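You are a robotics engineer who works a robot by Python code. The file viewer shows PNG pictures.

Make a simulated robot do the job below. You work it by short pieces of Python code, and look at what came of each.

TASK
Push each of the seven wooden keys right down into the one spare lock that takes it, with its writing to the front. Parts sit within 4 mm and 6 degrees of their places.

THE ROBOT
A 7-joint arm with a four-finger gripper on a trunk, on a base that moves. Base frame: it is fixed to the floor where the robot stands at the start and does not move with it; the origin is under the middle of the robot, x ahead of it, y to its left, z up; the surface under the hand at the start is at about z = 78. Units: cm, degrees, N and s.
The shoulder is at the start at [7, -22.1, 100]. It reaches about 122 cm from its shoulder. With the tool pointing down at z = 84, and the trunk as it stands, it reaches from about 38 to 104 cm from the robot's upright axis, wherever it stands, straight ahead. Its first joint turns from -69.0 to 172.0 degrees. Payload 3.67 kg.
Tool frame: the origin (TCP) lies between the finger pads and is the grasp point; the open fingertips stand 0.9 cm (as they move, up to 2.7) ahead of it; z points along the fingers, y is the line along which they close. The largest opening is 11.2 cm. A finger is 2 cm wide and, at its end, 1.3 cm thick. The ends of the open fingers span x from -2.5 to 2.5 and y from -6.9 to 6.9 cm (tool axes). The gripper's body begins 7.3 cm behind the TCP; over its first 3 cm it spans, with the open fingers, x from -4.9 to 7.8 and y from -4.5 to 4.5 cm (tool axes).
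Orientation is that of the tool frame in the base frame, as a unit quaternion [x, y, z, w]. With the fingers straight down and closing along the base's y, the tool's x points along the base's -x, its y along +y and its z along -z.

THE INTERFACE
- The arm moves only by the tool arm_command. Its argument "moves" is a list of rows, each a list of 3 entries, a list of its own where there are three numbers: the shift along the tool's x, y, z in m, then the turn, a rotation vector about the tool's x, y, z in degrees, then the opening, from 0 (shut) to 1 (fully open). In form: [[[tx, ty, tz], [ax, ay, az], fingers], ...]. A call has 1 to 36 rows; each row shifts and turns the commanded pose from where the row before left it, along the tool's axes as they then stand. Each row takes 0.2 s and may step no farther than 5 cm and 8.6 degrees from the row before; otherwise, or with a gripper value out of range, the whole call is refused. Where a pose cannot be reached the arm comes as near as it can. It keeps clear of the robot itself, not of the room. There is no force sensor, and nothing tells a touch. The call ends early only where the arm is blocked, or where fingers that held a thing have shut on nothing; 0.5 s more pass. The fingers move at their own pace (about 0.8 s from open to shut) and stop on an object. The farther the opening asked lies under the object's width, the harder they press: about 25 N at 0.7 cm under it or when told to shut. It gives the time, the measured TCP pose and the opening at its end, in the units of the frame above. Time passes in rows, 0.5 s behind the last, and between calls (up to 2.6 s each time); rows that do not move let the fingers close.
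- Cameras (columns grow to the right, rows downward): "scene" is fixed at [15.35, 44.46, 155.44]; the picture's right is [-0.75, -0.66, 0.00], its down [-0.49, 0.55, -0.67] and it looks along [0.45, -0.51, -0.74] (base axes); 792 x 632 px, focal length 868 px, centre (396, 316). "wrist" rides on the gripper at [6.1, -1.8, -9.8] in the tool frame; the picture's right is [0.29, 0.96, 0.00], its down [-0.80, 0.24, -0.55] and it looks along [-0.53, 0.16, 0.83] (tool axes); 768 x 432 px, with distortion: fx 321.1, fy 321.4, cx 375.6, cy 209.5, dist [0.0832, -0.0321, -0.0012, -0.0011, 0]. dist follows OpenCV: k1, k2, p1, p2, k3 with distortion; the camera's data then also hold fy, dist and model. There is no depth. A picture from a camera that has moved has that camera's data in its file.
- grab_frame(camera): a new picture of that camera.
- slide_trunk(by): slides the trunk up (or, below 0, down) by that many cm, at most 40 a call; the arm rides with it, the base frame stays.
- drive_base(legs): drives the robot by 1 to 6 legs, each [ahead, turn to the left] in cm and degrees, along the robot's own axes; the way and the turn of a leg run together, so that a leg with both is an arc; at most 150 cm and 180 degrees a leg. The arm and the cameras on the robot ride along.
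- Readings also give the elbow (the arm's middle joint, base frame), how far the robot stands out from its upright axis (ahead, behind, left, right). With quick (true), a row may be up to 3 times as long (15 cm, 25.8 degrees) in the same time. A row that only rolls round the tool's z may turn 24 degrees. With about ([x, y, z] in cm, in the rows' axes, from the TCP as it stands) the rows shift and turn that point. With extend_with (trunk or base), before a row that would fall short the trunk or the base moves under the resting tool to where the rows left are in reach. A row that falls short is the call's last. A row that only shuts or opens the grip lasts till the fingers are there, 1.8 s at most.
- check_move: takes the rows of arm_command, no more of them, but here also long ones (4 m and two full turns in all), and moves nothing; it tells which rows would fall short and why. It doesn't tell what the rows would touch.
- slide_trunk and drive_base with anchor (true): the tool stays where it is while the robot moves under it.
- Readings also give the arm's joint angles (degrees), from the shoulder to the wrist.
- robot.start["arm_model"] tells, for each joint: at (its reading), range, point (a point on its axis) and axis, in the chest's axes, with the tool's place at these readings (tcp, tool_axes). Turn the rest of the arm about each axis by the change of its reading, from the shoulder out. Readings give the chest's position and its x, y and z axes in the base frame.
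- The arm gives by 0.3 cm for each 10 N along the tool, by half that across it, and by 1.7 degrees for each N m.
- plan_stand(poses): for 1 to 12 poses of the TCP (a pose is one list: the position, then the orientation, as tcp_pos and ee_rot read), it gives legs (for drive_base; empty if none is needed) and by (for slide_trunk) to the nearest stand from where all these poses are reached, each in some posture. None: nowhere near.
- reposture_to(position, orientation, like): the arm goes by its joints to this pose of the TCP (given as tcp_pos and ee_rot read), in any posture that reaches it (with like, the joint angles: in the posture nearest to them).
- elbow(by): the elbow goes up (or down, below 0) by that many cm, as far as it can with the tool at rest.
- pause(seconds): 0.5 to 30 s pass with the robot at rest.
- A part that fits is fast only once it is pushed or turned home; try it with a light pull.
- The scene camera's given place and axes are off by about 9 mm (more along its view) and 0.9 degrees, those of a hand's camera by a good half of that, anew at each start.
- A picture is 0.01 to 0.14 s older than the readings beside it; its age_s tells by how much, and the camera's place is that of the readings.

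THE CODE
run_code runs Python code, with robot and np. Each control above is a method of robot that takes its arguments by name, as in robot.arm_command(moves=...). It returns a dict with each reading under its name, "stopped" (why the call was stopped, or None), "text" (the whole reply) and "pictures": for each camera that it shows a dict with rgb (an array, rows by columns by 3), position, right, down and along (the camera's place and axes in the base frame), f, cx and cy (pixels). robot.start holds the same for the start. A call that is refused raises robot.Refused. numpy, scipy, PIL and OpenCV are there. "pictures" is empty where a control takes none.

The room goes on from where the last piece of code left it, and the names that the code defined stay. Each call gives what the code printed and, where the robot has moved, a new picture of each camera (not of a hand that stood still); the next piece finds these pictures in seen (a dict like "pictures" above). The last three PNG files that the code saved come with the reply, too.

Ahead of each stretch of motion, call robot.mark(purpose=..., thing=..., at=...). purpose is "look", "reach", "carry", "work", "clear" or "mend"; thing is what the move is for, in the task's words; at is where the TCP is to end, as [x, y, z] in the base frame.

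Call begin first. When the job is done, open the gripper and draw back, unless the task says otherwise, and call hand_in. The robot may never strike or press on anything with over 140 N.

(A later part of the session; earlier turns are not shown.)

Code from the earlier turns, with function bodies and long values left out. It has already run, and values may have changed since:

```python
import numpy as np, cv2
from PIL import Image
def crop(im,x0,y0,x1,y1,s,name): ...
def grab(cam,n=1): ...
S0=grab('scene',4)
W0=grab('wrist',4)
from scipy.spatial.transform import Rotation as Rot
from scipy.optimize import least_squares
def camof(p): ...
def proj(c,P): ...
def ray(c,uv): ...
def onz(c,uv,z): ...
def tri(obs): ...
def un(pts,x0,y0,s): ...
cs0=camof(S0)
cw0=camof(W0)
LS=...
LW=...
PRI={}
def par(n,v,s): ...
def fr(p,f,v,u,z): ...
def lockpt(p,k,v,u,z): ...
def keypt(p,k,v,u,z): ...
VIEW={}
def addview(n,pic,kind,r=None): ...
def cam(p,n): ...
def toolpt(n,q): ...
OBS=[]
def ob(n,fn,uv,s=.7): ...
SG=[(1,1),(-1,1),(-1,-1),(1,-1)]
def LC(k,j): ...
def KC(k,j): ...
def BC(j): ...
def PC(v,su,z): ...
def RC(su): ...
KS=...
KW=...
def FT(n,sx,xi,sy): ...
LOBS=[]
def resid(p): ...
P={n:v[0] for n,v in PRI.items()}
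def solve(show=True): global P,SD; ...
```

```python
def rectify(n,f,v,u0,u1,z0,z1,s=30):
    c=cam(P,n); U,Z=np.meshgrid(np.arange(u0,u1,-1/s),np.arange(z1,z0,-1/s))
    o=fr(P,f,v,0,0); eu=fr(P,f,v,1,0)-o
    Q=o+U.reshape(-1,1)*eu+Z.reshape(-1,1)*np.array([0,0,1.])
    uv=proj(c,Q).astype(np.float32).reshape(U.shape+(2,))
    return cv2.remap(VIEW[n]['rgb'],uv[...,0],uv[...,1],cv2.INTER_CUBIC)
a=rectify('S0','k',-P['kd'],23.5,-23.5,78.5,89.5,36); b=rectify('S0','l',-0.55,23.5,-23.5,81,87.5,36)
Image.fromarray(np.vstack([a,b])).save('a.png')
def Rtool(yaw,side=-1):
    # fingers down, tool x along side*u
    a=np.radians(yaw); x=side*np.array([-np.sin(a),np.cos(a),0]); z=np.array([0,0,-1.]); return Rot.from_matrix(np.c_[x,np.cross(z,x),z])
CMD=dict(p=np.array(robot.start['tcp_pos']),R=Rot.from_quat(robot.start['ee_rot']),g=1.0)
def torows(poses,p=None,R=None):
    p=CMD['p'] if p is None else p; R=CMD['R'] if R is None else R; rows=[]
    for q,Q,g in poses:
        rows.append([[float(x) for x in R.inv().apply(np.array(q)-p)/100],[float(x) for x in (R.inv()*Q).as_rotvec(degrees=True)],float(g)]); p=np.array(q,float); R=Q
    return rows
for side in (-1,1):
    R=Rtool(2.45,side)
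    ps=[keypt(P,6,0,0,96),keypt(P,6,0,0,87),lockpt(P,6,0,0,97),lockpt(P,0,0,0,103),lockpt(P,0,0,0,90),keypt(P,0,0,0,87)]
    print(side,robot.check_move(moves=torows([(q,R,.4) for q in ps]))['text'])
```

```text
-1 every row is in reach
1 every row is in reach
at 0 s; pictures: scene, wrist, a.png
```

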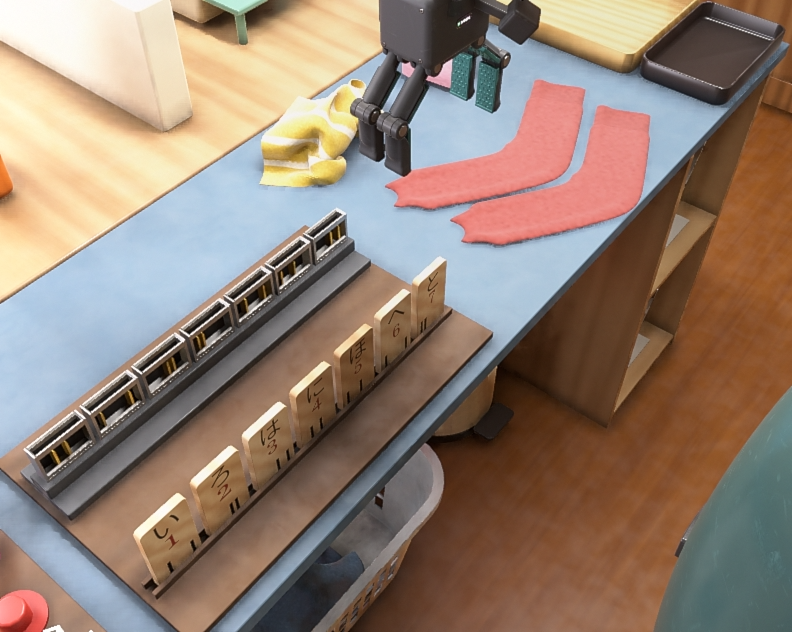

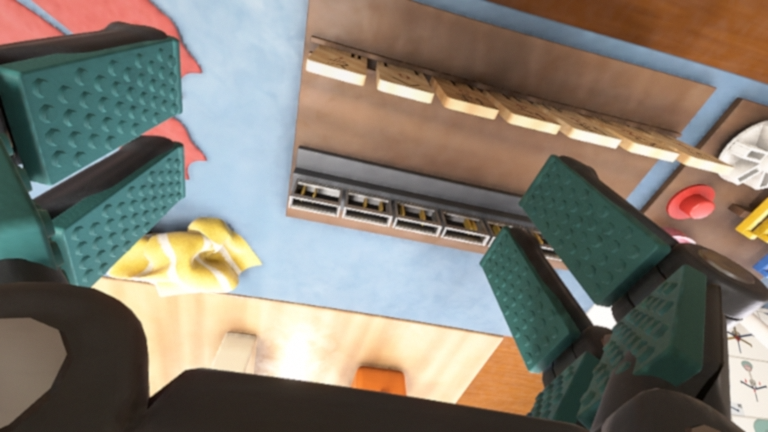

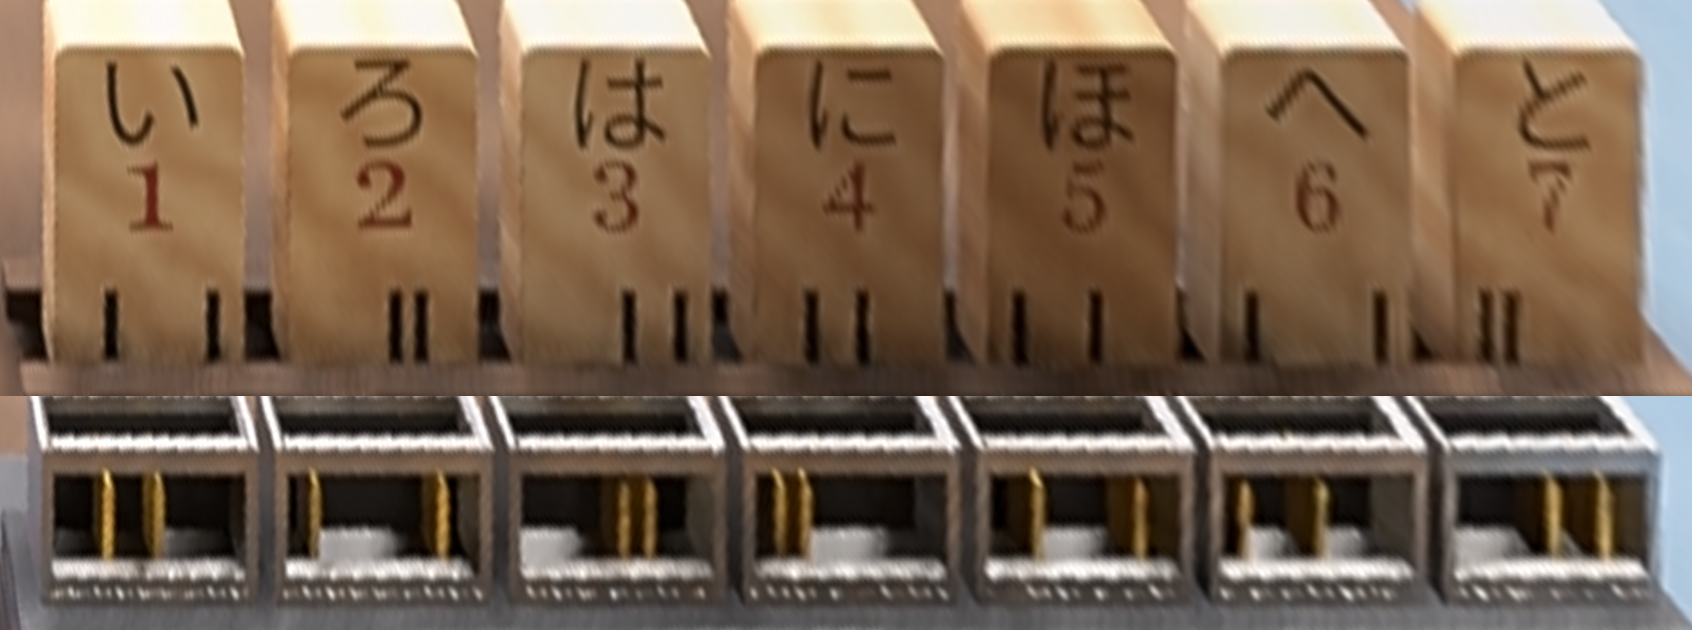

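```python
MATCH={3:0,5:1,1:2,6:3,0:4,4:5,2:6}
LAST=robot.start
def run(poses):
    global LAST
    r=robot.arm_command(moves=torows(poses)); LAST=r
    CMD.update(p=np.array(poses[-1][0],float),R=poses[-1][1],g=poses[-1][2])
    print('stopped',r['stopped'],'t',r['time'],'tcp',r['tcp_pos'],'cmd',CMD['p'],'err',np.array(r['tcp_pos'])-CMD['p'],'rot err',(Rot.from_quat(r['ee_rot'])*CMD['R'].inv()).as_rotvec(degrees=True),'open',r['opening'])
    print(' joints',r['joint angles'],'chest',r['chest position'],'elbow',r['elbow'])
    return r
def ease(t): return t*t*(3-2*t)
def trap(n,ramp=2):
    w=np.array([min(1,(i+1)/(ramp+1),(n-i)/(ramp+1)) for i in range(n)]); return np.cumsum(w)/w.sum()
def line(p1,R1=None,g1=None,n=5,p0=None,R0=None,g0=None,ramp=2):
    p0=CMD['p'] if p0 is None else np.array(p0); R0=CMD['R'] if R0 is None else R0; g0=CMD['g'] if g0 is None else g0
    R1=R0 if R1 is None else R1; g1=g0 if g1 is None else g1; rv=(R0.inv()*R1).as_rotvec()
    return [(p0+(np.array(p1)-p0)*s,R0*Rot.from_rotvec(rv*s),g0+(g1-g0)*s) for s in trap(n,ramp)]
def snap(i):
    s=grab('scene'); w=grab('wrist')
    addview(f'S{i}',s,'s',LAST); addview(f'W{i}',w,'w',LAST)
tgt=keypt(P,6,0,0,95)
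robot.mark(purpose='reach',thing='wooden key 7',at=[float(x) for x in keypt(P,6,0,0,87.5)])
r=run(line(tgt,Rtool(2.45),0.4,n=13))
print(r['text'])
snap(1)
```

```text
stopped None t 3.2 tcp [56.95, -8.69, 95.04] cmd [56.811 -8.759 95.   ] err [0.139 0.069 0.04 ] rot err [-0.083  0.079 -0.019] open 4.36
 joints [142.7, 33.5, 50.4, 122.6, -54.4, -66.7, -26.3] chest [0.01, 0.0, 99.92] elbow [35.92, -48.68, 134.36]
time: 3.2
tcp_pos: [56.95, -8.69, 95.04]
ee_rot: [0.722, -0.692, 0.0, 0.001]
opening: 4.36
joint angles: [142.7, 33.5, 50.4, 122.6, -54.4, -66.7, -26.3]
elbow: [35.92, -48.68, 134.36]
joints allow a turn about the tool's z of: [250.0, -160.0]
trunk travel left (down, up): [-44.8, 39.2]
robot x, y, heading: [-0.13, 0.07, -0.1]
stands out: [63.0, 28.0, 30.0, 57.9]
chest position: [0.01, 0.0, 99.92]
chest axes: [[1.0, 0.0, -0.0001], [0.0, 1.0, 0.0005], [0.0001, -0.0005, 1.0]]
at 3 s; pictures: scene, wrist
```

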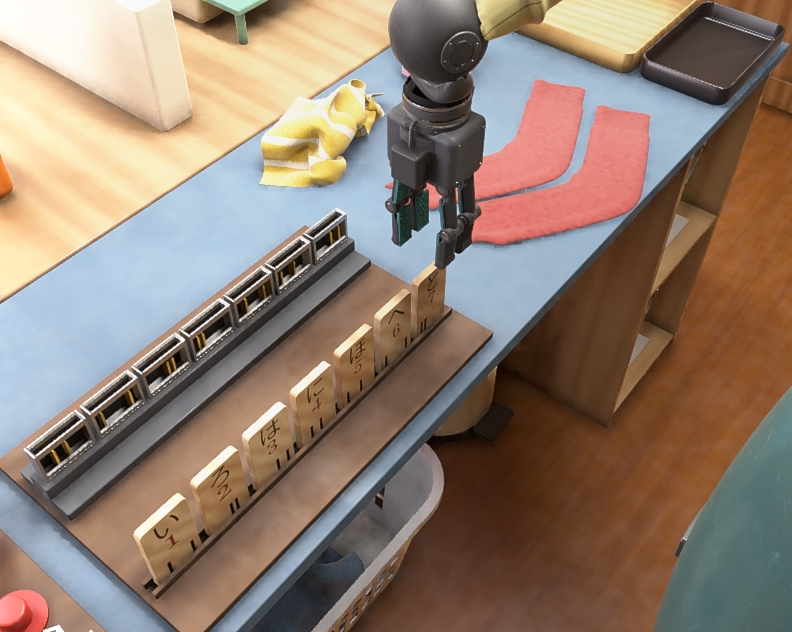

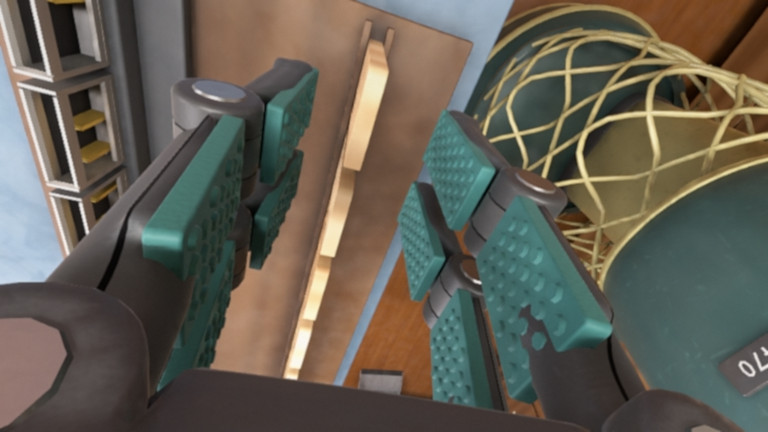

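```python
def segs(p,keys=range(7)):
    S=[]
    for k in range(7):
        for j in range(4): S.append((LC(k,j)(p),LC(k,(j+1)%4)(p),(255,0,0)))
        for j in (1,2):
            a=LC(k,j)(p); S.append((a,np.r_[a[:2],p['qz']],(255,0,0)))
    for k in keys:
        c=[keypt(p,k,a*p['kd'],b*p['kw'],p['kz']) for a,b in SG]
        for j in range(4): S.append((c[j],c[(j+1)%4],(0,0,255))); S.append((c[j],np.r_[c[j][:2],p['rz']],(0,0,255)))
    for j in range(4): S.append((BC(j)(p),BC((j+1)%4)(p),(0,255,0)))
    for v,z in [('pf','pz'),('qf','qz'),('qf','pz')]: S.append((PC(v,1,z)(p),PC(v,-1,z)(p),(0,255,0)))
    S.append((RC(1)(p),RC(-1)(p),(0,255,0)))
    return S
def overlay(n,x0,y0,x1,y1,s,name=None,S=None):
    c=cam(P,n); im=cv2.resize(VIEW[n]['rgb'][y0:y1,x0:x1],None,fx=s,fy=s,interpolation=cv2.INTER_CUBIC)
    for a,b,col in (segs(P) if S is None else S):
        Q=a+(b-a)*np.linspace(0,1,30)[:,None]; q=(Q-c['t'])@c['R']; ok=(q[:,2]>0)&(np.hypot(q[:,0],q[:,1])<1.45*q[:,2])
        if ok.sum()<2: continue
        uv=(proj(c,Q[ok])-[x0,y0]+.5)*s-.5
        cv2.polylines(im,[np.round(uv*16).astype(np.int32)],False,col,1,cv2.LINE_AA,4)
    if name: Image.fromarray(im).save(name)
    return im
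overlay('W1',0,0,200,260,5,'a.png')
overlay('W1',300,0,490,260,5,'b.png')
overlay('S1',370,170,490,290,8,'c.png',S=[])
for n in('W0','W1'):
    r=VIEW[n]['r']; c=VIEW[n]['c']; R=Rot.from_quat(r['ee_rot']); print(R.inv().apply(c['t']-r['tcp_pos'])); print(R.as_matrix().T@c['R'])
```

```text
[ 5.84  -1.81  -9.774]
[[ 0.289 -0.796 -0.532]
 [ 0.957  0.242  0.159]
 [ 0.002 -0.555  0.832]]
[ 6.293 -1.951 -9.814]
[[ 0.287 -0.797 -0.531]
 [ 0.958  0.239  0.159]
 [-0.    -0.555  0.832]]
at 3 s; pictures: a.png, b.png, c.png
```

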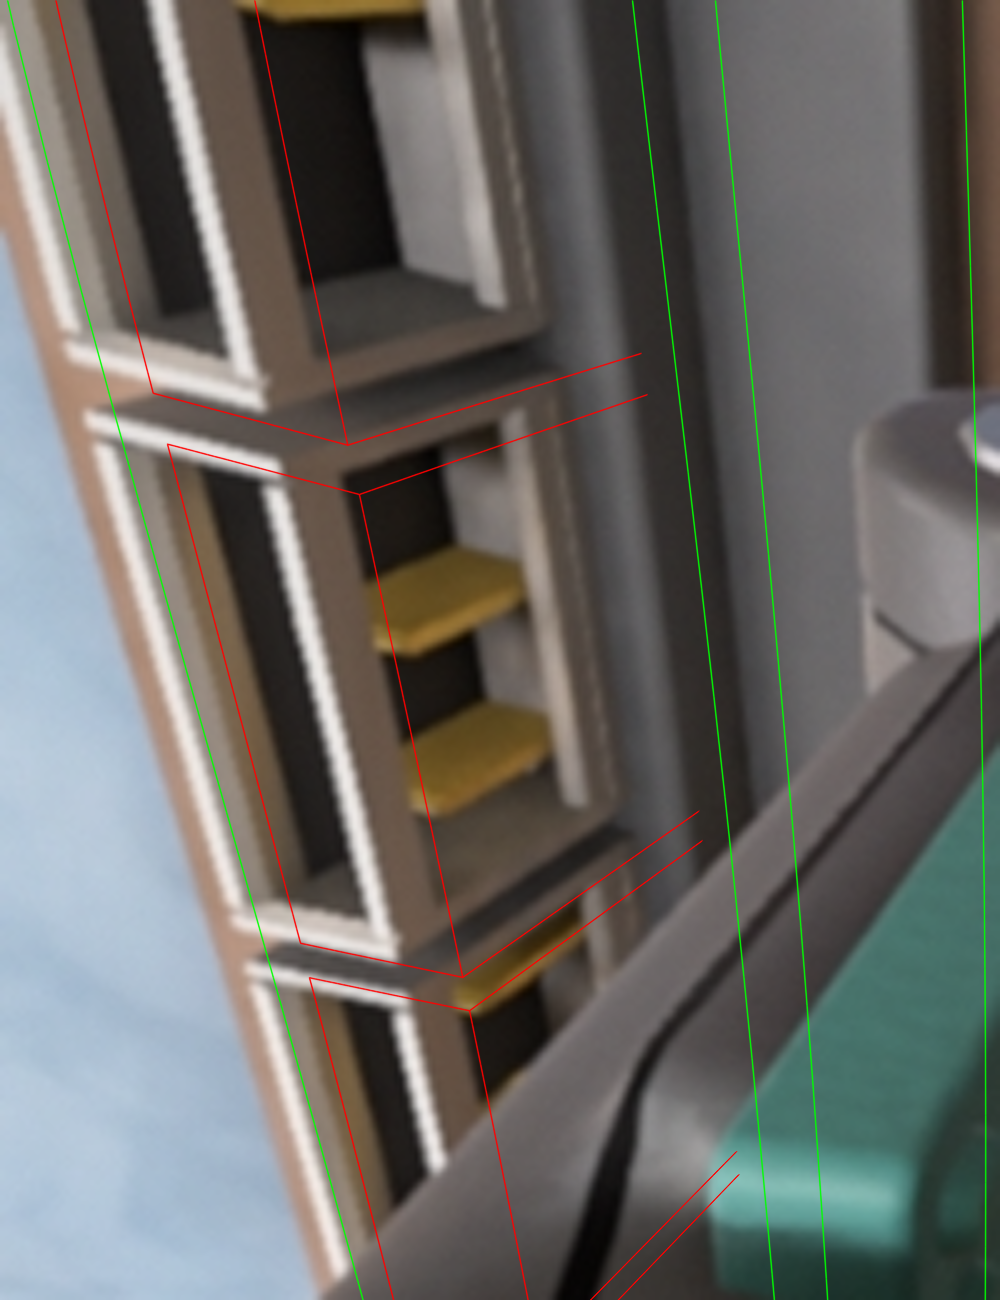

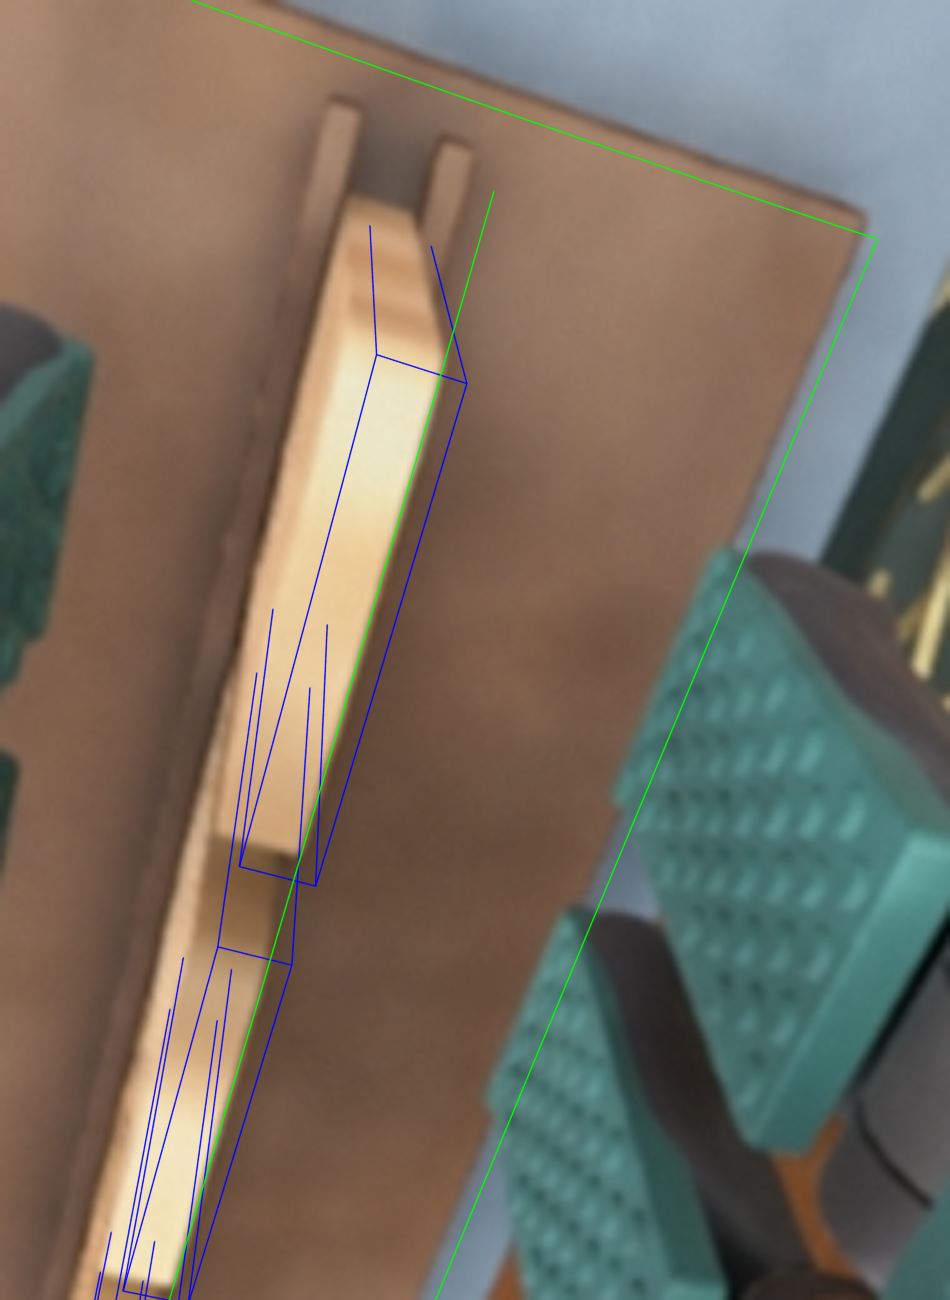

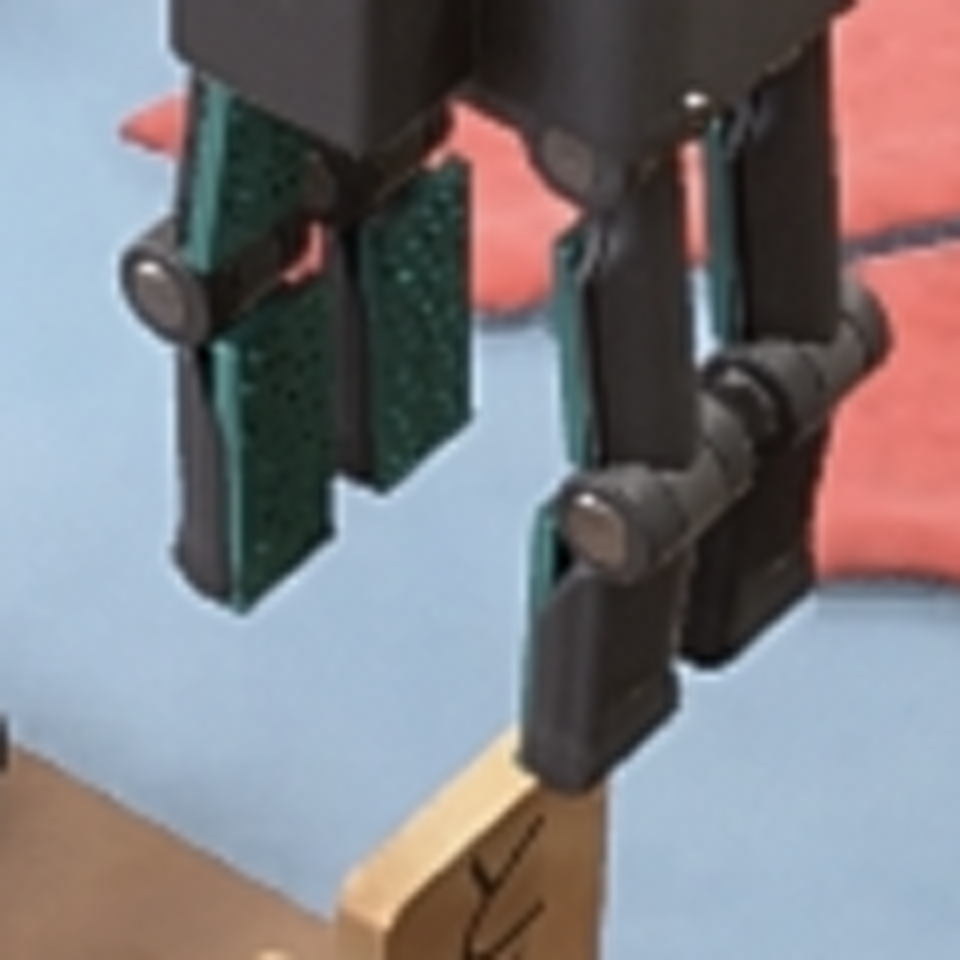

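```python
R0o=Rot.from_quat(robot.start['ee_rot']); p0o=np.array(robot.start['tcp_pos']); R0n=Rot.from_quat([0,1,0,0]); p0n=np.array([55.45,-6.17,109.85])
D=R0n*R0o.inv(); CMD['p']=p0n+D.apply(CMD['p']-p0o); CMD['R']=D*CMD['R']
for n in('S0','W0'): VIEW[n]['pose']=(p0n,R0n)
for n in('S1','W1'): VIEW[n]['pose']=(CMD['p'].copy(),CMD['R'])
MR=R0n.as_matrix().T@VIEW['W0']['c']['R']; MT=np.array([6.1,-1.83,-9.8])
def posepar(i,st=.05,sr=.08):
    for j in range(3): par(f'W{i}t{j}',0,st); par(f'W{i}r{j}',0,sr); P.setdefault(f'W{i}t{j}',0); P.setdefault(f'W{i}r{j}',0)
posepar(0); posepar(1)
def rod(v): return cv2.Rodrigues(np.radians(np.array(v,float)))[0]
def tpose(p,n):
    i=n[1:]; t,R=VIEW[n]['pose']
    return t+np.array([p.get(f'W{i}t{j}',0) for j in range(3)]), rod([p.get(f'W{i}r{j}',0) for j in range(3)])@R.as_matrix()
def cam(p,n):
    V=VIEW[n]; c=dict(V['c']); k=V['kind']
    if k=='w':
        t,R=tpose(p,n); c['t']=t+R@MT; c['R']=R@MR
    c['t']=c['t']+c['R']@np.array([p[f'{k}t{i}'] for i in range(3)])
    c['R']=c['R']@rod([p[f'{k}r{i}'] for i in range(3)])
    return c
def tp(p,n,q):
    t,R=tpose(p,n); return t+R@np.array(q,float)
AM=robot.start['arm_model']
def fk(r):
    R=np.eye(3); t=np.zeros(3)
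    for q,q0,pt,ax in zip(r['joint angles'],AM['at'],AM['point'],AM['axis']):
        Ri=rod(np.array(ax)/np.linalg.norm(ax)*(q-q0)); ti=np.array(pt)-Ri@np.array(pt); t=R@ti+t; R=R@Ri
    C=np.array(r['chest axes']).T
    return C@(R@np.array(AM['tcp'])+t)+np.array(r['chest position']), C@R@np.array(AM['tool_axes']).T
def report(i):
    V=VIEW[f'W{i}']; t,R=V['pose']; r=V['r']; c=V['c']; Rc=c['R']@MR.T; f,Rf=fk(r)
    print(i,'read',np.array(r['tcp_pos'])-t,'cam',c['t']-Rc@MT-t,'fk',f-t,'| rot read',(Rot.from_quat(r['ee_rot'])*R.inv()).as_rotvec(degrees=True),'cam',(Rot.from_matrix(Rc)*R.inv()).as_rotvec(degrees=True),'fk',(Rot.from_matrix(Rf)*R.inv()).as_rotvec(degrees=True))
def snap(i):
    s=grab('scene'); w=grab('wrist')
    addview(f'S{i}',s,'s',LAST); addview(f'W{i}',w,'w',LAST)
    for n in(f'S{i}',f'W{i}'): VIEW[n]['pose']=(CMD['p'].copy(),CMD['R'])
    report(i)
report(0);report(1)
OBS=OBS[:-8]
def FT(n,sx,xi,sy): return lambda p: tp(p,n,[sx*p[xi],sy*p['fy'+n[1:]],p['fz'+n[1:]]])
for n in('fy','fz'): PRI.pop(n)
par('fy0',5.6,.1);par('fz0',.9,.2);par('fy1',2.2,.1);par('fz1',2.55,.3)
for a,uv in [((1,'fx1',-1),(357,80)),((1,'fx0',-1),(363,228)),((-1,'fx0',-1),(366,290)),((-1,'fx1',-1),(370,392)),((1,'fx1',1),(1105,310)),((1,'fx0',1),(1038,405)),((-1,'fx0',1),(1010,453)),((-1,'fx1',1),(960,526))]:
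    ob('W0',FT('W0',*a),un([uv],0,0,2),1.5)
for a,uv in [((1,'fx1',1),(718,545)),((1,'fx0',1),(612,798)),((-1,'fx0',1),(567,907)),((-1,'fx1',1),(485,1102)),((1,'fx1',-1),(96,350)),((1,'fx0',-1),(44,638)),((-1,'fx0',-1),(20,757))]:
    ob('W1',FT('W1',*a),un([uv],300,0,5),1.5)
for a,uv in [((-1,'fx1',-1),(243,613)),((-1,'fx0',-1),(335,535)),((1,'fx0',-1),(383,495)),((1,'fx1',-1),(474,418))]: ob('S1',FT('S1',*a),un([uv],370,170,8),1)
for fn,uv in [(LC(6,0),(66,357)),(LC(6,1),(266,411)),(LC(5,3),(85,410)),(LC(5,2),(281,460)),(LC(5,0),(233,925)),(LC(5,1),(400,962)),(LC(4,3),(246,961)),(LC(4,2),(409,995))]: ob('W1',fn,un([uv],0,0,5),.6)
for fn,uv,s in [(BC(2),(868,217),.7),(RC(-1),(475,150),.7),(KC(6,0),(215,836),1.5),(KC(6,1),(298,857),1.5),(KC(5,0),(100,1272),1.5),(KC(5,1),(172,1288),1.5),(KC(6,2),(446,365),3)]: ob('W1',fn,un([uv],300,0,5),s)
solve()
for (n,fn,uv,s),r in zip(OBS,resid(P)):
    if np.abs(r).max()>1.5: print(n,uv,r*s)
overlay('W1',0,0,520,400,3,'a.png');
```

```text
0 read [-0.16 -0.03  0.02] cam [ 0.1  -0.03 -0.01] fk [-0.     0.14  -0.032] | rot read [0.115 0.    0.   ] cam [0. 0. 0.] fk [ 0.048 -0.049  0.   ]
1 read [-0.021  0.068  0.055] cam [ 0.119 -0.127  0.062] fk [-0.026  0.061 -0.044] | rot read [ 0.032  0.079 -0.019] cam [-0.046  0.102 -0.159] fk [ 0.027  0.131 -0.103]
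rms 0.4396590255057828
st0 0.58±0.33; sr0 -0.30±0.20; wt0 0.34±0.04; wr0 -0.18±0.15; st1 -0.13±0.33; sr1 -0.20±0.20; wt1 0.46±0.09; wr1 0.45±0.16; st2 -0.40±0.49; sr2 0.17±0.19; wt2 1.41±0.16; wr2 0.48±0.14; bx 64.72±0.13; by 10.98±0.15; ba 2.56±0.20; bz 78.90±0.24; bw 23.48±0.16; bd 15.03±0.12; lx 71.67±0.11; ly 11.31±0.13; la 2.44±0.20; lz 86.71±0.20; lp 6.42±0.03; lw 2.96±0.02; ld 0.83±0.01; pz 80.36±0.24; pf -3.90±0.09; pb 4.03±0.14; pw 22.80±0.12; qz 81.95±0.24; qf -1.15±0.08; qb 1.53±0.13; kx 56.18±0.08; ky 10.64±0.12; ka 2.56±0.19; kz 88.47±0.18; kw 2.67±0.02; kd 0.43±0.02; rz 79.82±0.22; rf -0.97±0.05; rw 22.82±0.12; fx1 2.49±0.03; fx0 0.51±0.02; ku0 19.17±0.12; kv0 0.01±0.04; lu0 0.00±0.02; lv0 0.00±0.02; ku1 12.70±0.09; kv1 0.01±0.04; lu1 -0.01±0.02; lv1 -0.00±0.02; ku2 6.28±0.07; kv2 0.01±0.04; lu2 -0.00±0.02; lv2 -0.00±0.02; ku3 -0.10±0.06; kv3 0.00±0.04; lu3 -0.00±0.02; lv3 -0.00±0.02; ku4 -6.49±0.07; kv4 -0.01±0.04; lu4 -0.01±0.02; lv4 -0.01±0.02; ku5 -12.91±0.09; kv5 -0.01±0.03; lu5 -0.00±0.02; lv5 -0.00±0.01; ku6 -19.27±0.11; kv6 -0.01±0.04; lu6 0.00±0.02; lv6 0.01±0.02; fy0 5.65±0.05; fz0 0.84±0.16; fy1 2.21±0.03; fz1 2.54±0.16
W0 [571.071 128.5  ] [ 1.887 -0.143]
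W0 [631.071 142.786] [ 1.831 -0.082]
at 3 s; pictures: a.png
```

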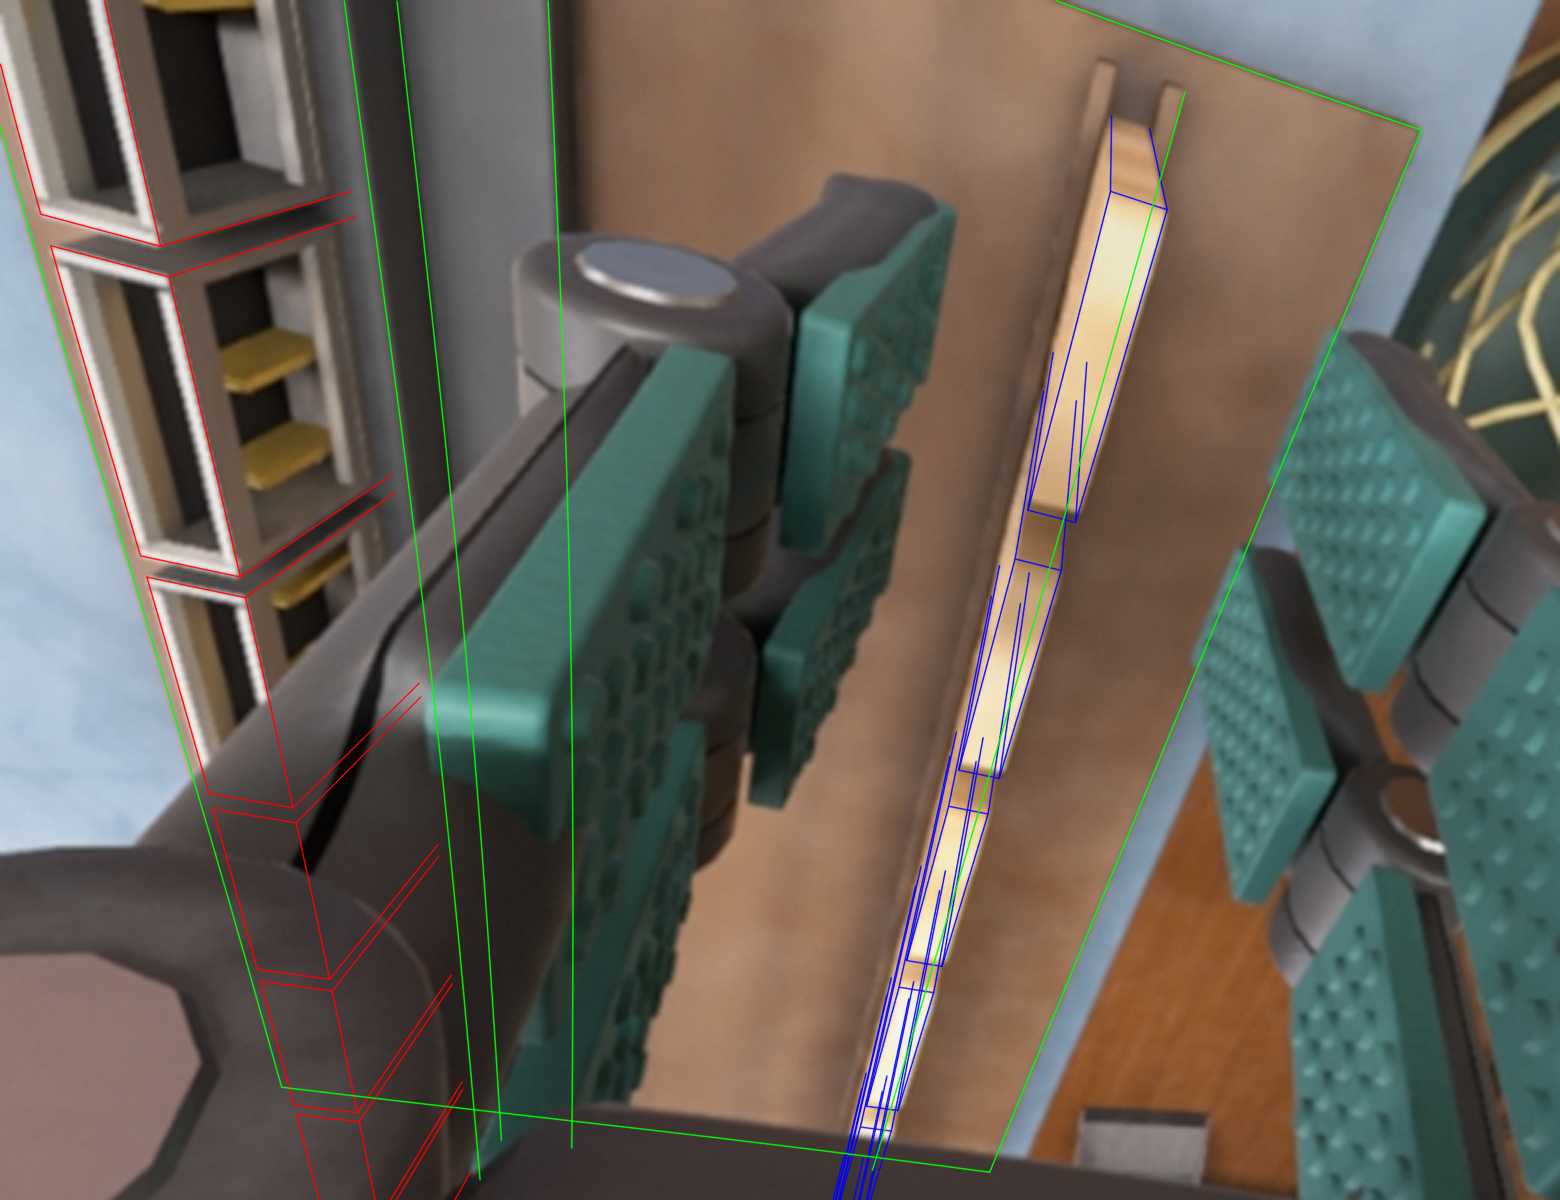

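```python
from scipy.ndimage import map_coordinates, gaussian_filter1d
par('wt2',0.5,1.5); par('wt0',0,.6); par('wt1',0,.6)
def edgepts(n,A,B,t0=.05,t1=.95,N=20,w=2.5,pol=0,c=None,rgb=None):
    c=cam(P,n) if c is None else c; im=(VIEW[n]['rgb'] if rgb is None else rgb).astype(float); out=[]; offs=[]
    for t in np.linspace(t0,t1,N):
        Q=A+(B-A)*t; q=(Q-c['t'])@c['R']
        if q[2]<=0 or np.hypot(q[0],q[1])>1.4*q[2]: continue
        a=proj(c,Q)[0]; d=proj(c,Q+(B-A)*.001)[0]-a; d/=np.linalg.norm(d); m=np.array([-d[1],d[0]])
        if not(w+2<a[0]<im.shape[1]-w-3 and w+2<a[1]<im.shape[0]-w-3): continue
        s=np.arange(-w-1.5,w+1.51,.1); pr=0
        for e in(-1.5,-.75,0,.75,1.5):
            xy=a+s[:,None]*m+e*d; pr=pr+np.stack([map_coordinates(im[...,ch],[xy[:,1],xy[:,0]],order=1,mode='nearest') for ch in range(3)],1)/5
        g=gaussian_filter1d(pr,5,axis=0,order=1)*10; G=np.linalg.norm(g,axis=1)
        if pol: G=G*(np.sign(g.sum(1))==pol)
        G2=np.where(np.abs(s)<=w,G,0); i=G2.argmax()
        if G2[i]<8 or abs(s[i])>w-.15: continue
        out.append(a+s[i]*m); offs.append((t,s[i]))
    return np.array(out),np.array(offs)
def camrays(n,uv):
    c=dict(VIEW[n]['c']); c['R']=np.eye(3); d=ray(c,uv); return d/d[:,2:]
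def lob(n,fa,fb,t0=.05,t1=.95,N=12,w=2.5,pol=0,s=.35,tag=''):
    uv,o=edgepts(n,fa(P),fb(P),t0,t1,N,w,pol)
    if len(uv)<3: print('none',n,tag); return
    from scipy.stats import theilslopes
    k,b,*_=theilslopes(o[:,1],o[:,0]); e=o[:,1]-k*o[:,0]; ok=np.abs(e-np.median(e))<.6
    if ok.sum()<3: print('bad',n,tag); return
    LOBS.append((n,fa,fb,camrays(n,uv[ok]),s*np.sqrt(ok.sum()/2),tag,uv[ok]))
def KP(k,a,b,z): return lambda p: keypt(p,k,a*p['kd'],b*p['kw'],p[z])
LOBS=[]
lob('S0',BC(1),BC(2),.06,.97,30,tag='bfront'); lob('S0',BC(0),BC(1),.1,.9,20,tag='bleft'); lob('S0',BC(0),BC(3),.05,.97,30,tag='bback'); lob('S0',BC(2),BC(3),.02,.18,8,tag='bright'); lob('S0',BC(2),BC(3),.42,.58,8,tag='bright')
lob('W0',BC(1),BC(2),.03,.75,30,tag='bfront'); lob('W0',BC(2),BC(3),.15,.97,30,tag='bright'); lob('W0',BC(3),BC(0),.02,.55,20,tag='bback'); lob('W0',BC(1),BC(0),.02,.2,8,tag='bleft')
lob('W1',BC(2),BC(3),.02,.27,14,tag='bright'); lob('W1',BC(2),BC(1),.01,.09,8,tag='bfront'); lob('W1',BC(2),BC(1),.4,.85,16,tag='bfront'); lob('W1',BC(3),BC(0),.22,.6,20,w=4,tag='bback')
for n,a,b in[('S0',.03,.97),('W0',.02,.6),('W1',.12,.22)]:
    lob(n,PC('pf',-1,'pz'),PC('pf',1,'pz'),a,b,24,w=2,tag='pf',pol={'S0':1,'W0':1,'W1':1}[n]); lob(n,PC('qf',-1,'qz'),PC('qf',1,'qz'),a,b,24,w=2,tag='qf',pol=1)
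for k in range(7):
    lob('S0',KP(k,1,1,'kz'),KP(k,1,-1,'kz'),.2,.8,8,tag=f'ktopback{k}'); lob('S0',KP(k,-1,1,'kz'),KP(k,-1,-1,'kz'),.2,.8,8,tag=f'ktopfront{k}')
    lob('S0',KP(k,1,1,'kz'),KP(k,1,1,'rz'),.15,.6,8,w=1.8,tag=f'kleft{k}',s=.5); lob('S0',KP(k,-1,-1,'kz'),KP(k,-1,-1,'rz'),.15,.6,8,w=1.8,tag=f'kright{k}',s=.5)
    lob('W0',KP(k,1,1,'kz'),KP(k,1,-1,'kz'),.2,.8,8,tag=f'ktopback{k}',s=.5); lob('W0',KP(k,-1,1,'kz'),KP(k,-1,-1,'kz'),.2,.8,8,tag=f'ktopfront{k}',s=.5)
    if k>2: lob('W1',KP(k,-1,1,'kz'),KP(k,-1,-1,'kz'),.2,.8,8,tag=f'ktopfront{k}')
    for j in (1,3):
        lob('S0',LC(k,j),LC(k,(j+1)%4),.15,.85,10,w=1.6,pol=1,tag=f'lock{k}{j}',s=.5)
        if k>2: lob('W0',LC(k,j),LC(k,(j+1)%4),.15,.85,10,w=1.6,pol=1 and -1,tag=f'lock{k}{j}',s=.5)
def showl(n,x0,y0,x1,y1,s,name):
    im=overlay(n,x0,y0,x1,y1,s,S=[])
    for o in LOBS:
        if o[0]==n:
            for uv in o[6]: cv2.circle(im,tuple(np.round(((uv-[x0,y0]+.5)*s-.5)*16).astype(int)),24,(255,0,0),-1,cv2.LINE_AA,4)
    Image.fromarray(im).save(name)
showl('S0',0,190,510,632,3,'a.png'); showl('W0',270,0,750,280,3,'b.png')
```

```text
none S0 lock01
none S0 lock11
none S0 lock21
none S0 lock31
none S0 lock41
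none S0 lock51
none S0 lock61
at 3 s; pictures: a.png, b.png
```

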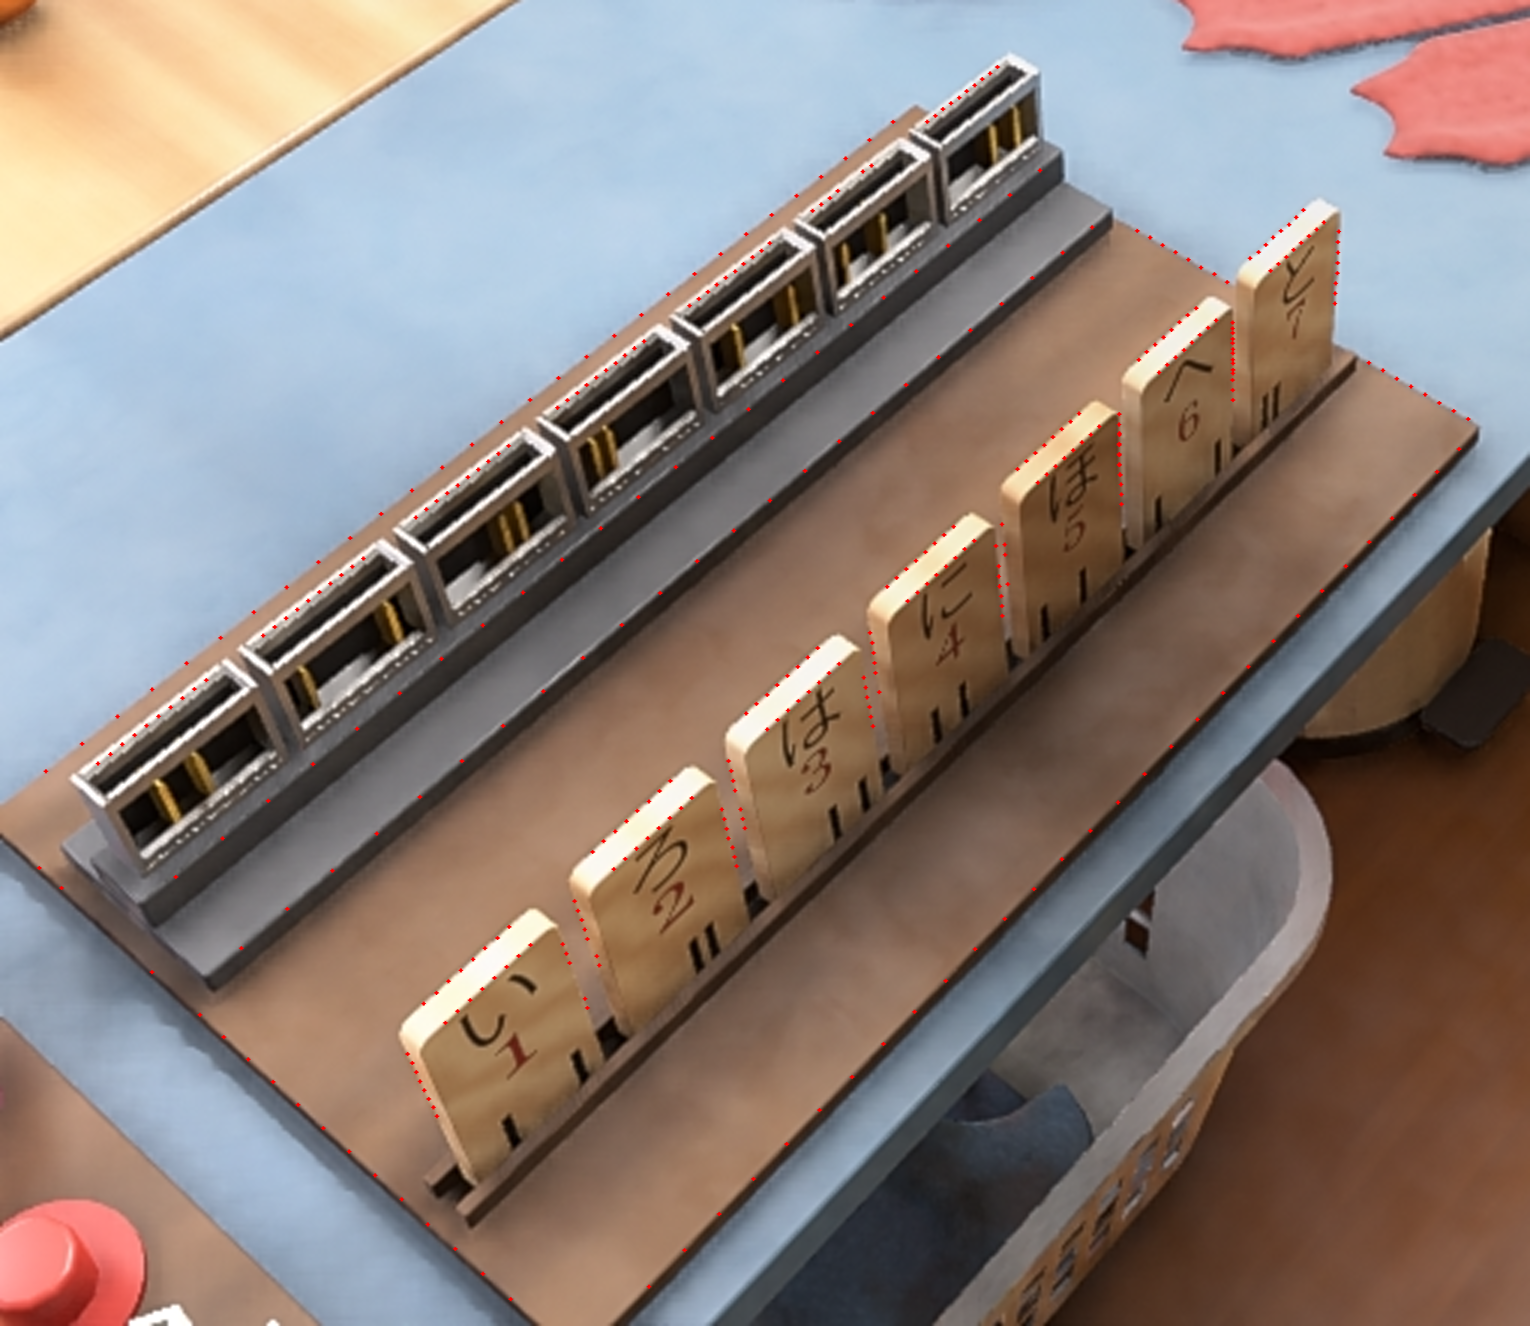

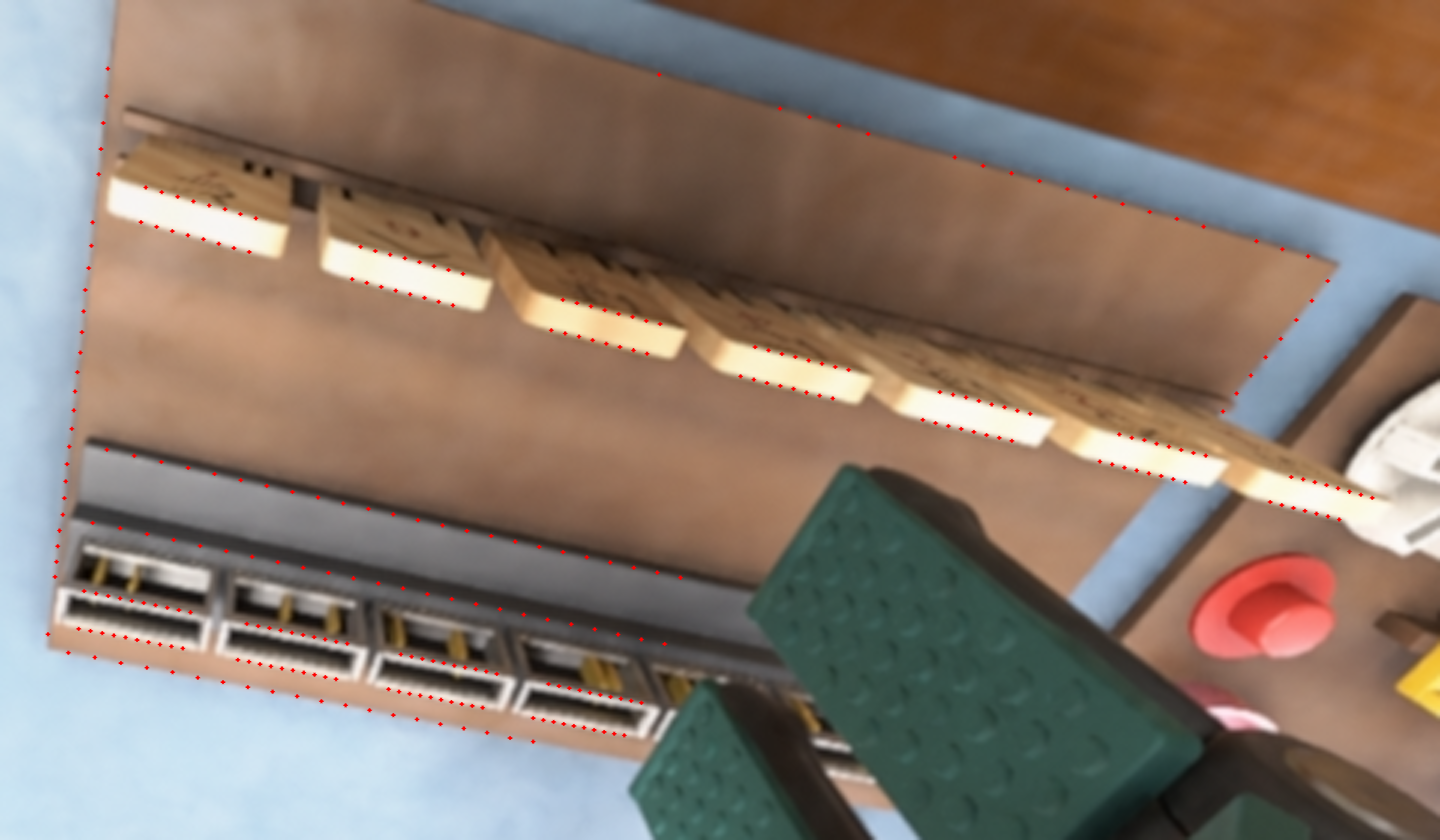

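```python
LOBS=[o for o in LOBS if not(o[0]=='S0' and (o[5].startswith('lock') or o[5] in('bleft','bfront'))) and not(o[0]=='W1' and o[5]=='bright')]
lob('S0',BC(1),BC(2),.06,.97,30,pol=-1,tag='bfront'); lob('S0',BC(0),BC(1),.1,.9,20,pol=-1,tag='bleft',s=.6)
for k in range(7):
    for j in (1,3): lob('S0',LC(k,j),LC(k,(j+1)%4),.15,.85,10,w=1.6,pol=-1,tag=f'lock{k}{j}',s=.5)
for k,j in[(6,0),(6,1),(6,3),(5,0),(5,1),(5,2),(5,3),(4,2)]: lob('W1',LC(k,j),LC(k,(j+1)%4),.15,.85,10,w=2,pol=-1,tag=f'lock{k}{j}',s=.4)
solve()
def lres(th=.5):
    for o,r in zip(LOBS,resid(P)[len(OBS):]):
        e=r*o[4]
        if np.abs(e).mean()>th: print(o[0],o[5],e[[0,len(e)//2,-1]])
lres()
print(keypt(P,6,0,0,P['kz']),CMD['p'])
```

```text
none W1 lock63
rms 0.3877285206943621
st0 0.64±0.25; sr0 -0.37±0.13; wt0 0.40±0.03; wr0 -0.16±0.10; st1 -0.26±0.24; sr1 -0.21±0.15; wt1 0.41±0.09; wr1 0.20±0.14; st2 0.26±0.44; sr2 0.09±0.15; wt2 1.60±0.15; wr2 0.42±0.13; bx 64.70±0.10; by 10.83±0.12; ba 2.55±0.17; bz 78.89±0.20; bw 23.42±0.11; bd 14.91±0.07; lx 71.58±0.10; ly 11.16±0.12; la 2.54±0.18; lz 86.71±0.19; lp 6.37±0.03; lw 2.95±0.02; ld 0.84±0.01; pz 80.36±0.22; pf -3.87±0.05; pb 3.99±0.11; pw 22.65±0.11; qz 81.95±0.22; qf -1.17±0.07; qb 1.50±0.11; kx 56.19±0.07; ky 10.49±0.11; ka 2.60±0.18; kz 88.50±0.18; kw 2.60±0.02; kd 0.46±0.01; rz 79.82±0.21; rf -0.96±0.04; rw 22.65±0.11; fx1 2.47±0.03; fx0 0.50±0.02; ku0 19.06±0.10; kv0 0.02±0.03; lu0 0.00±0.02; lv0 0.00±0.02; ku1 12.65±0.07; kv1 0.01±0.03; lu1 -0.01±0.02; lv1 -0.00±0.02; ku2 6.28±0.05; kv2 0.01±0.02; lu2 -0.00±0.02; lv2 -0.00±0.02; ku3 -0.09±0.05; kv3 -0.00±0.02; lu3 -0.00±0.02; lv3 -0.01±0.02; ku4 -6.45±0.06; kv4 -0.01±0.02; lu4 -0.01±0.02; lv4 -0.01±0.01; ku5 -12.76±0.08; kv5 -0.01±0.02; lu5 0.00±0.01; lv5 0.00±0.01; ku6 -19.13±0.10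; kv6 -0.02±0.03; lu6 0.00±0.02; lv6 0.01±0.01; fy0 5.59±0.04; fz0 0.92±0.16; fy1 2.19±0.03; fz1 2.59±0.16
S0 bback [-0.77  -0.571 -0.322]
W1 bback [-0.823 -0.733 -0.734]
S0 kright2 [0.707 0.409 0.31 ]
W0 lock31 [0.586 0.503 0.617]
W0 lock41 [0.479 0.496 0.51 ]
W0 lock43 [0.489 0.504 0.416]
S0 kleft5 [0.4   0.795 0.79 ]
[57.036 -8.618 88.502] [56.971 -8.758 94.985]
at 3 s; pictures: none, as the robot has not moved
```

```python
RT=Rtool(2.57); ZG=88.2
tgt=keypt(P,6,0,0,ZG)
robot.mark(purpose='reach',thing='wooden key 7',at=[float(x) for x in tgt])
r=run(line(tgt,RT,0.22,n=5)+[(tgt,RT,0.0)])
snap(2)
```

```text
stopped None t 5.1 tcp [57.01, -8.46, 88.17] cmd [57.036 -8.618 88.2  ] err [-0.026  0.158 -0.03 ] rot err [ 0.     0.    -0.139] open 0.92
 joints [138.4, 31.9, 47.5, 124.9, -60.2, -60.5, -22.9] chest [0.01, 0.01, 99.84] elbow [39.16, -47.76, 132.47]
2 read [-0.026  0.158 -0.03 ] cam [0.019 0.186 0.02 ] fk [-0.094  0.209 -0.121] | rot read [ 0.     0.    -0.139] cam [-0.016  0.057 -0.256] fk [ 0.064  0.113 -0.177]
at 5 s; pictures: scene, wrist
```

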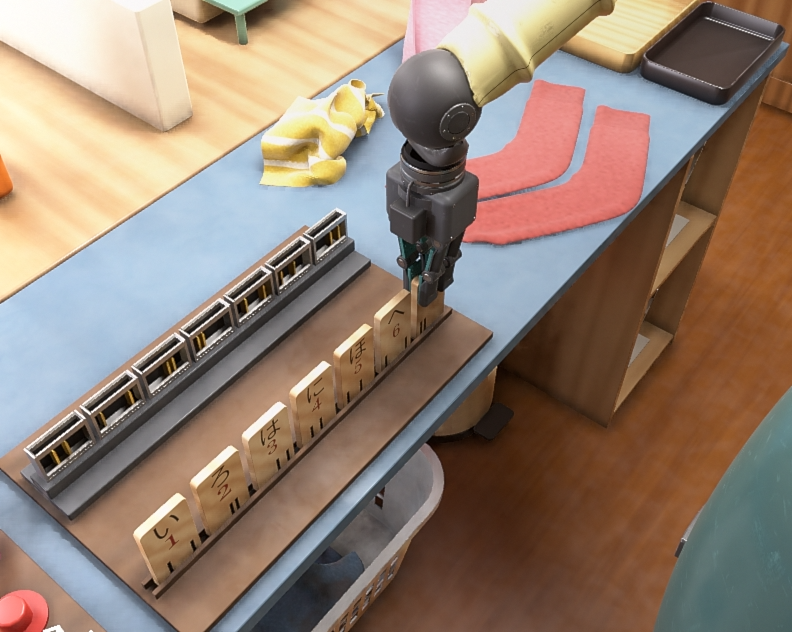

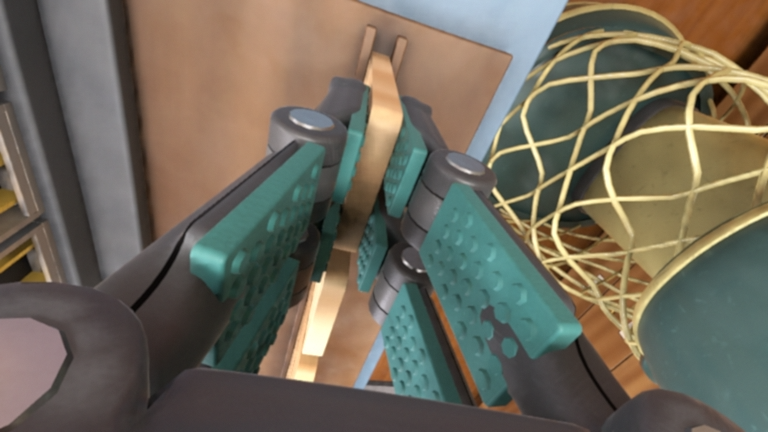

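```python
posepar(2,.1,.12); posepar(1,.07,.1)
overlay('W2',300,0,530,280,5,'a.png')
overlay('W2',0,0,200,300,4,'b.png')
overlay('S2',380,220,480,340,9,'c.png',S=[]);
```

```text
at 5 s; pictures: a.png, b.png, c.png
```

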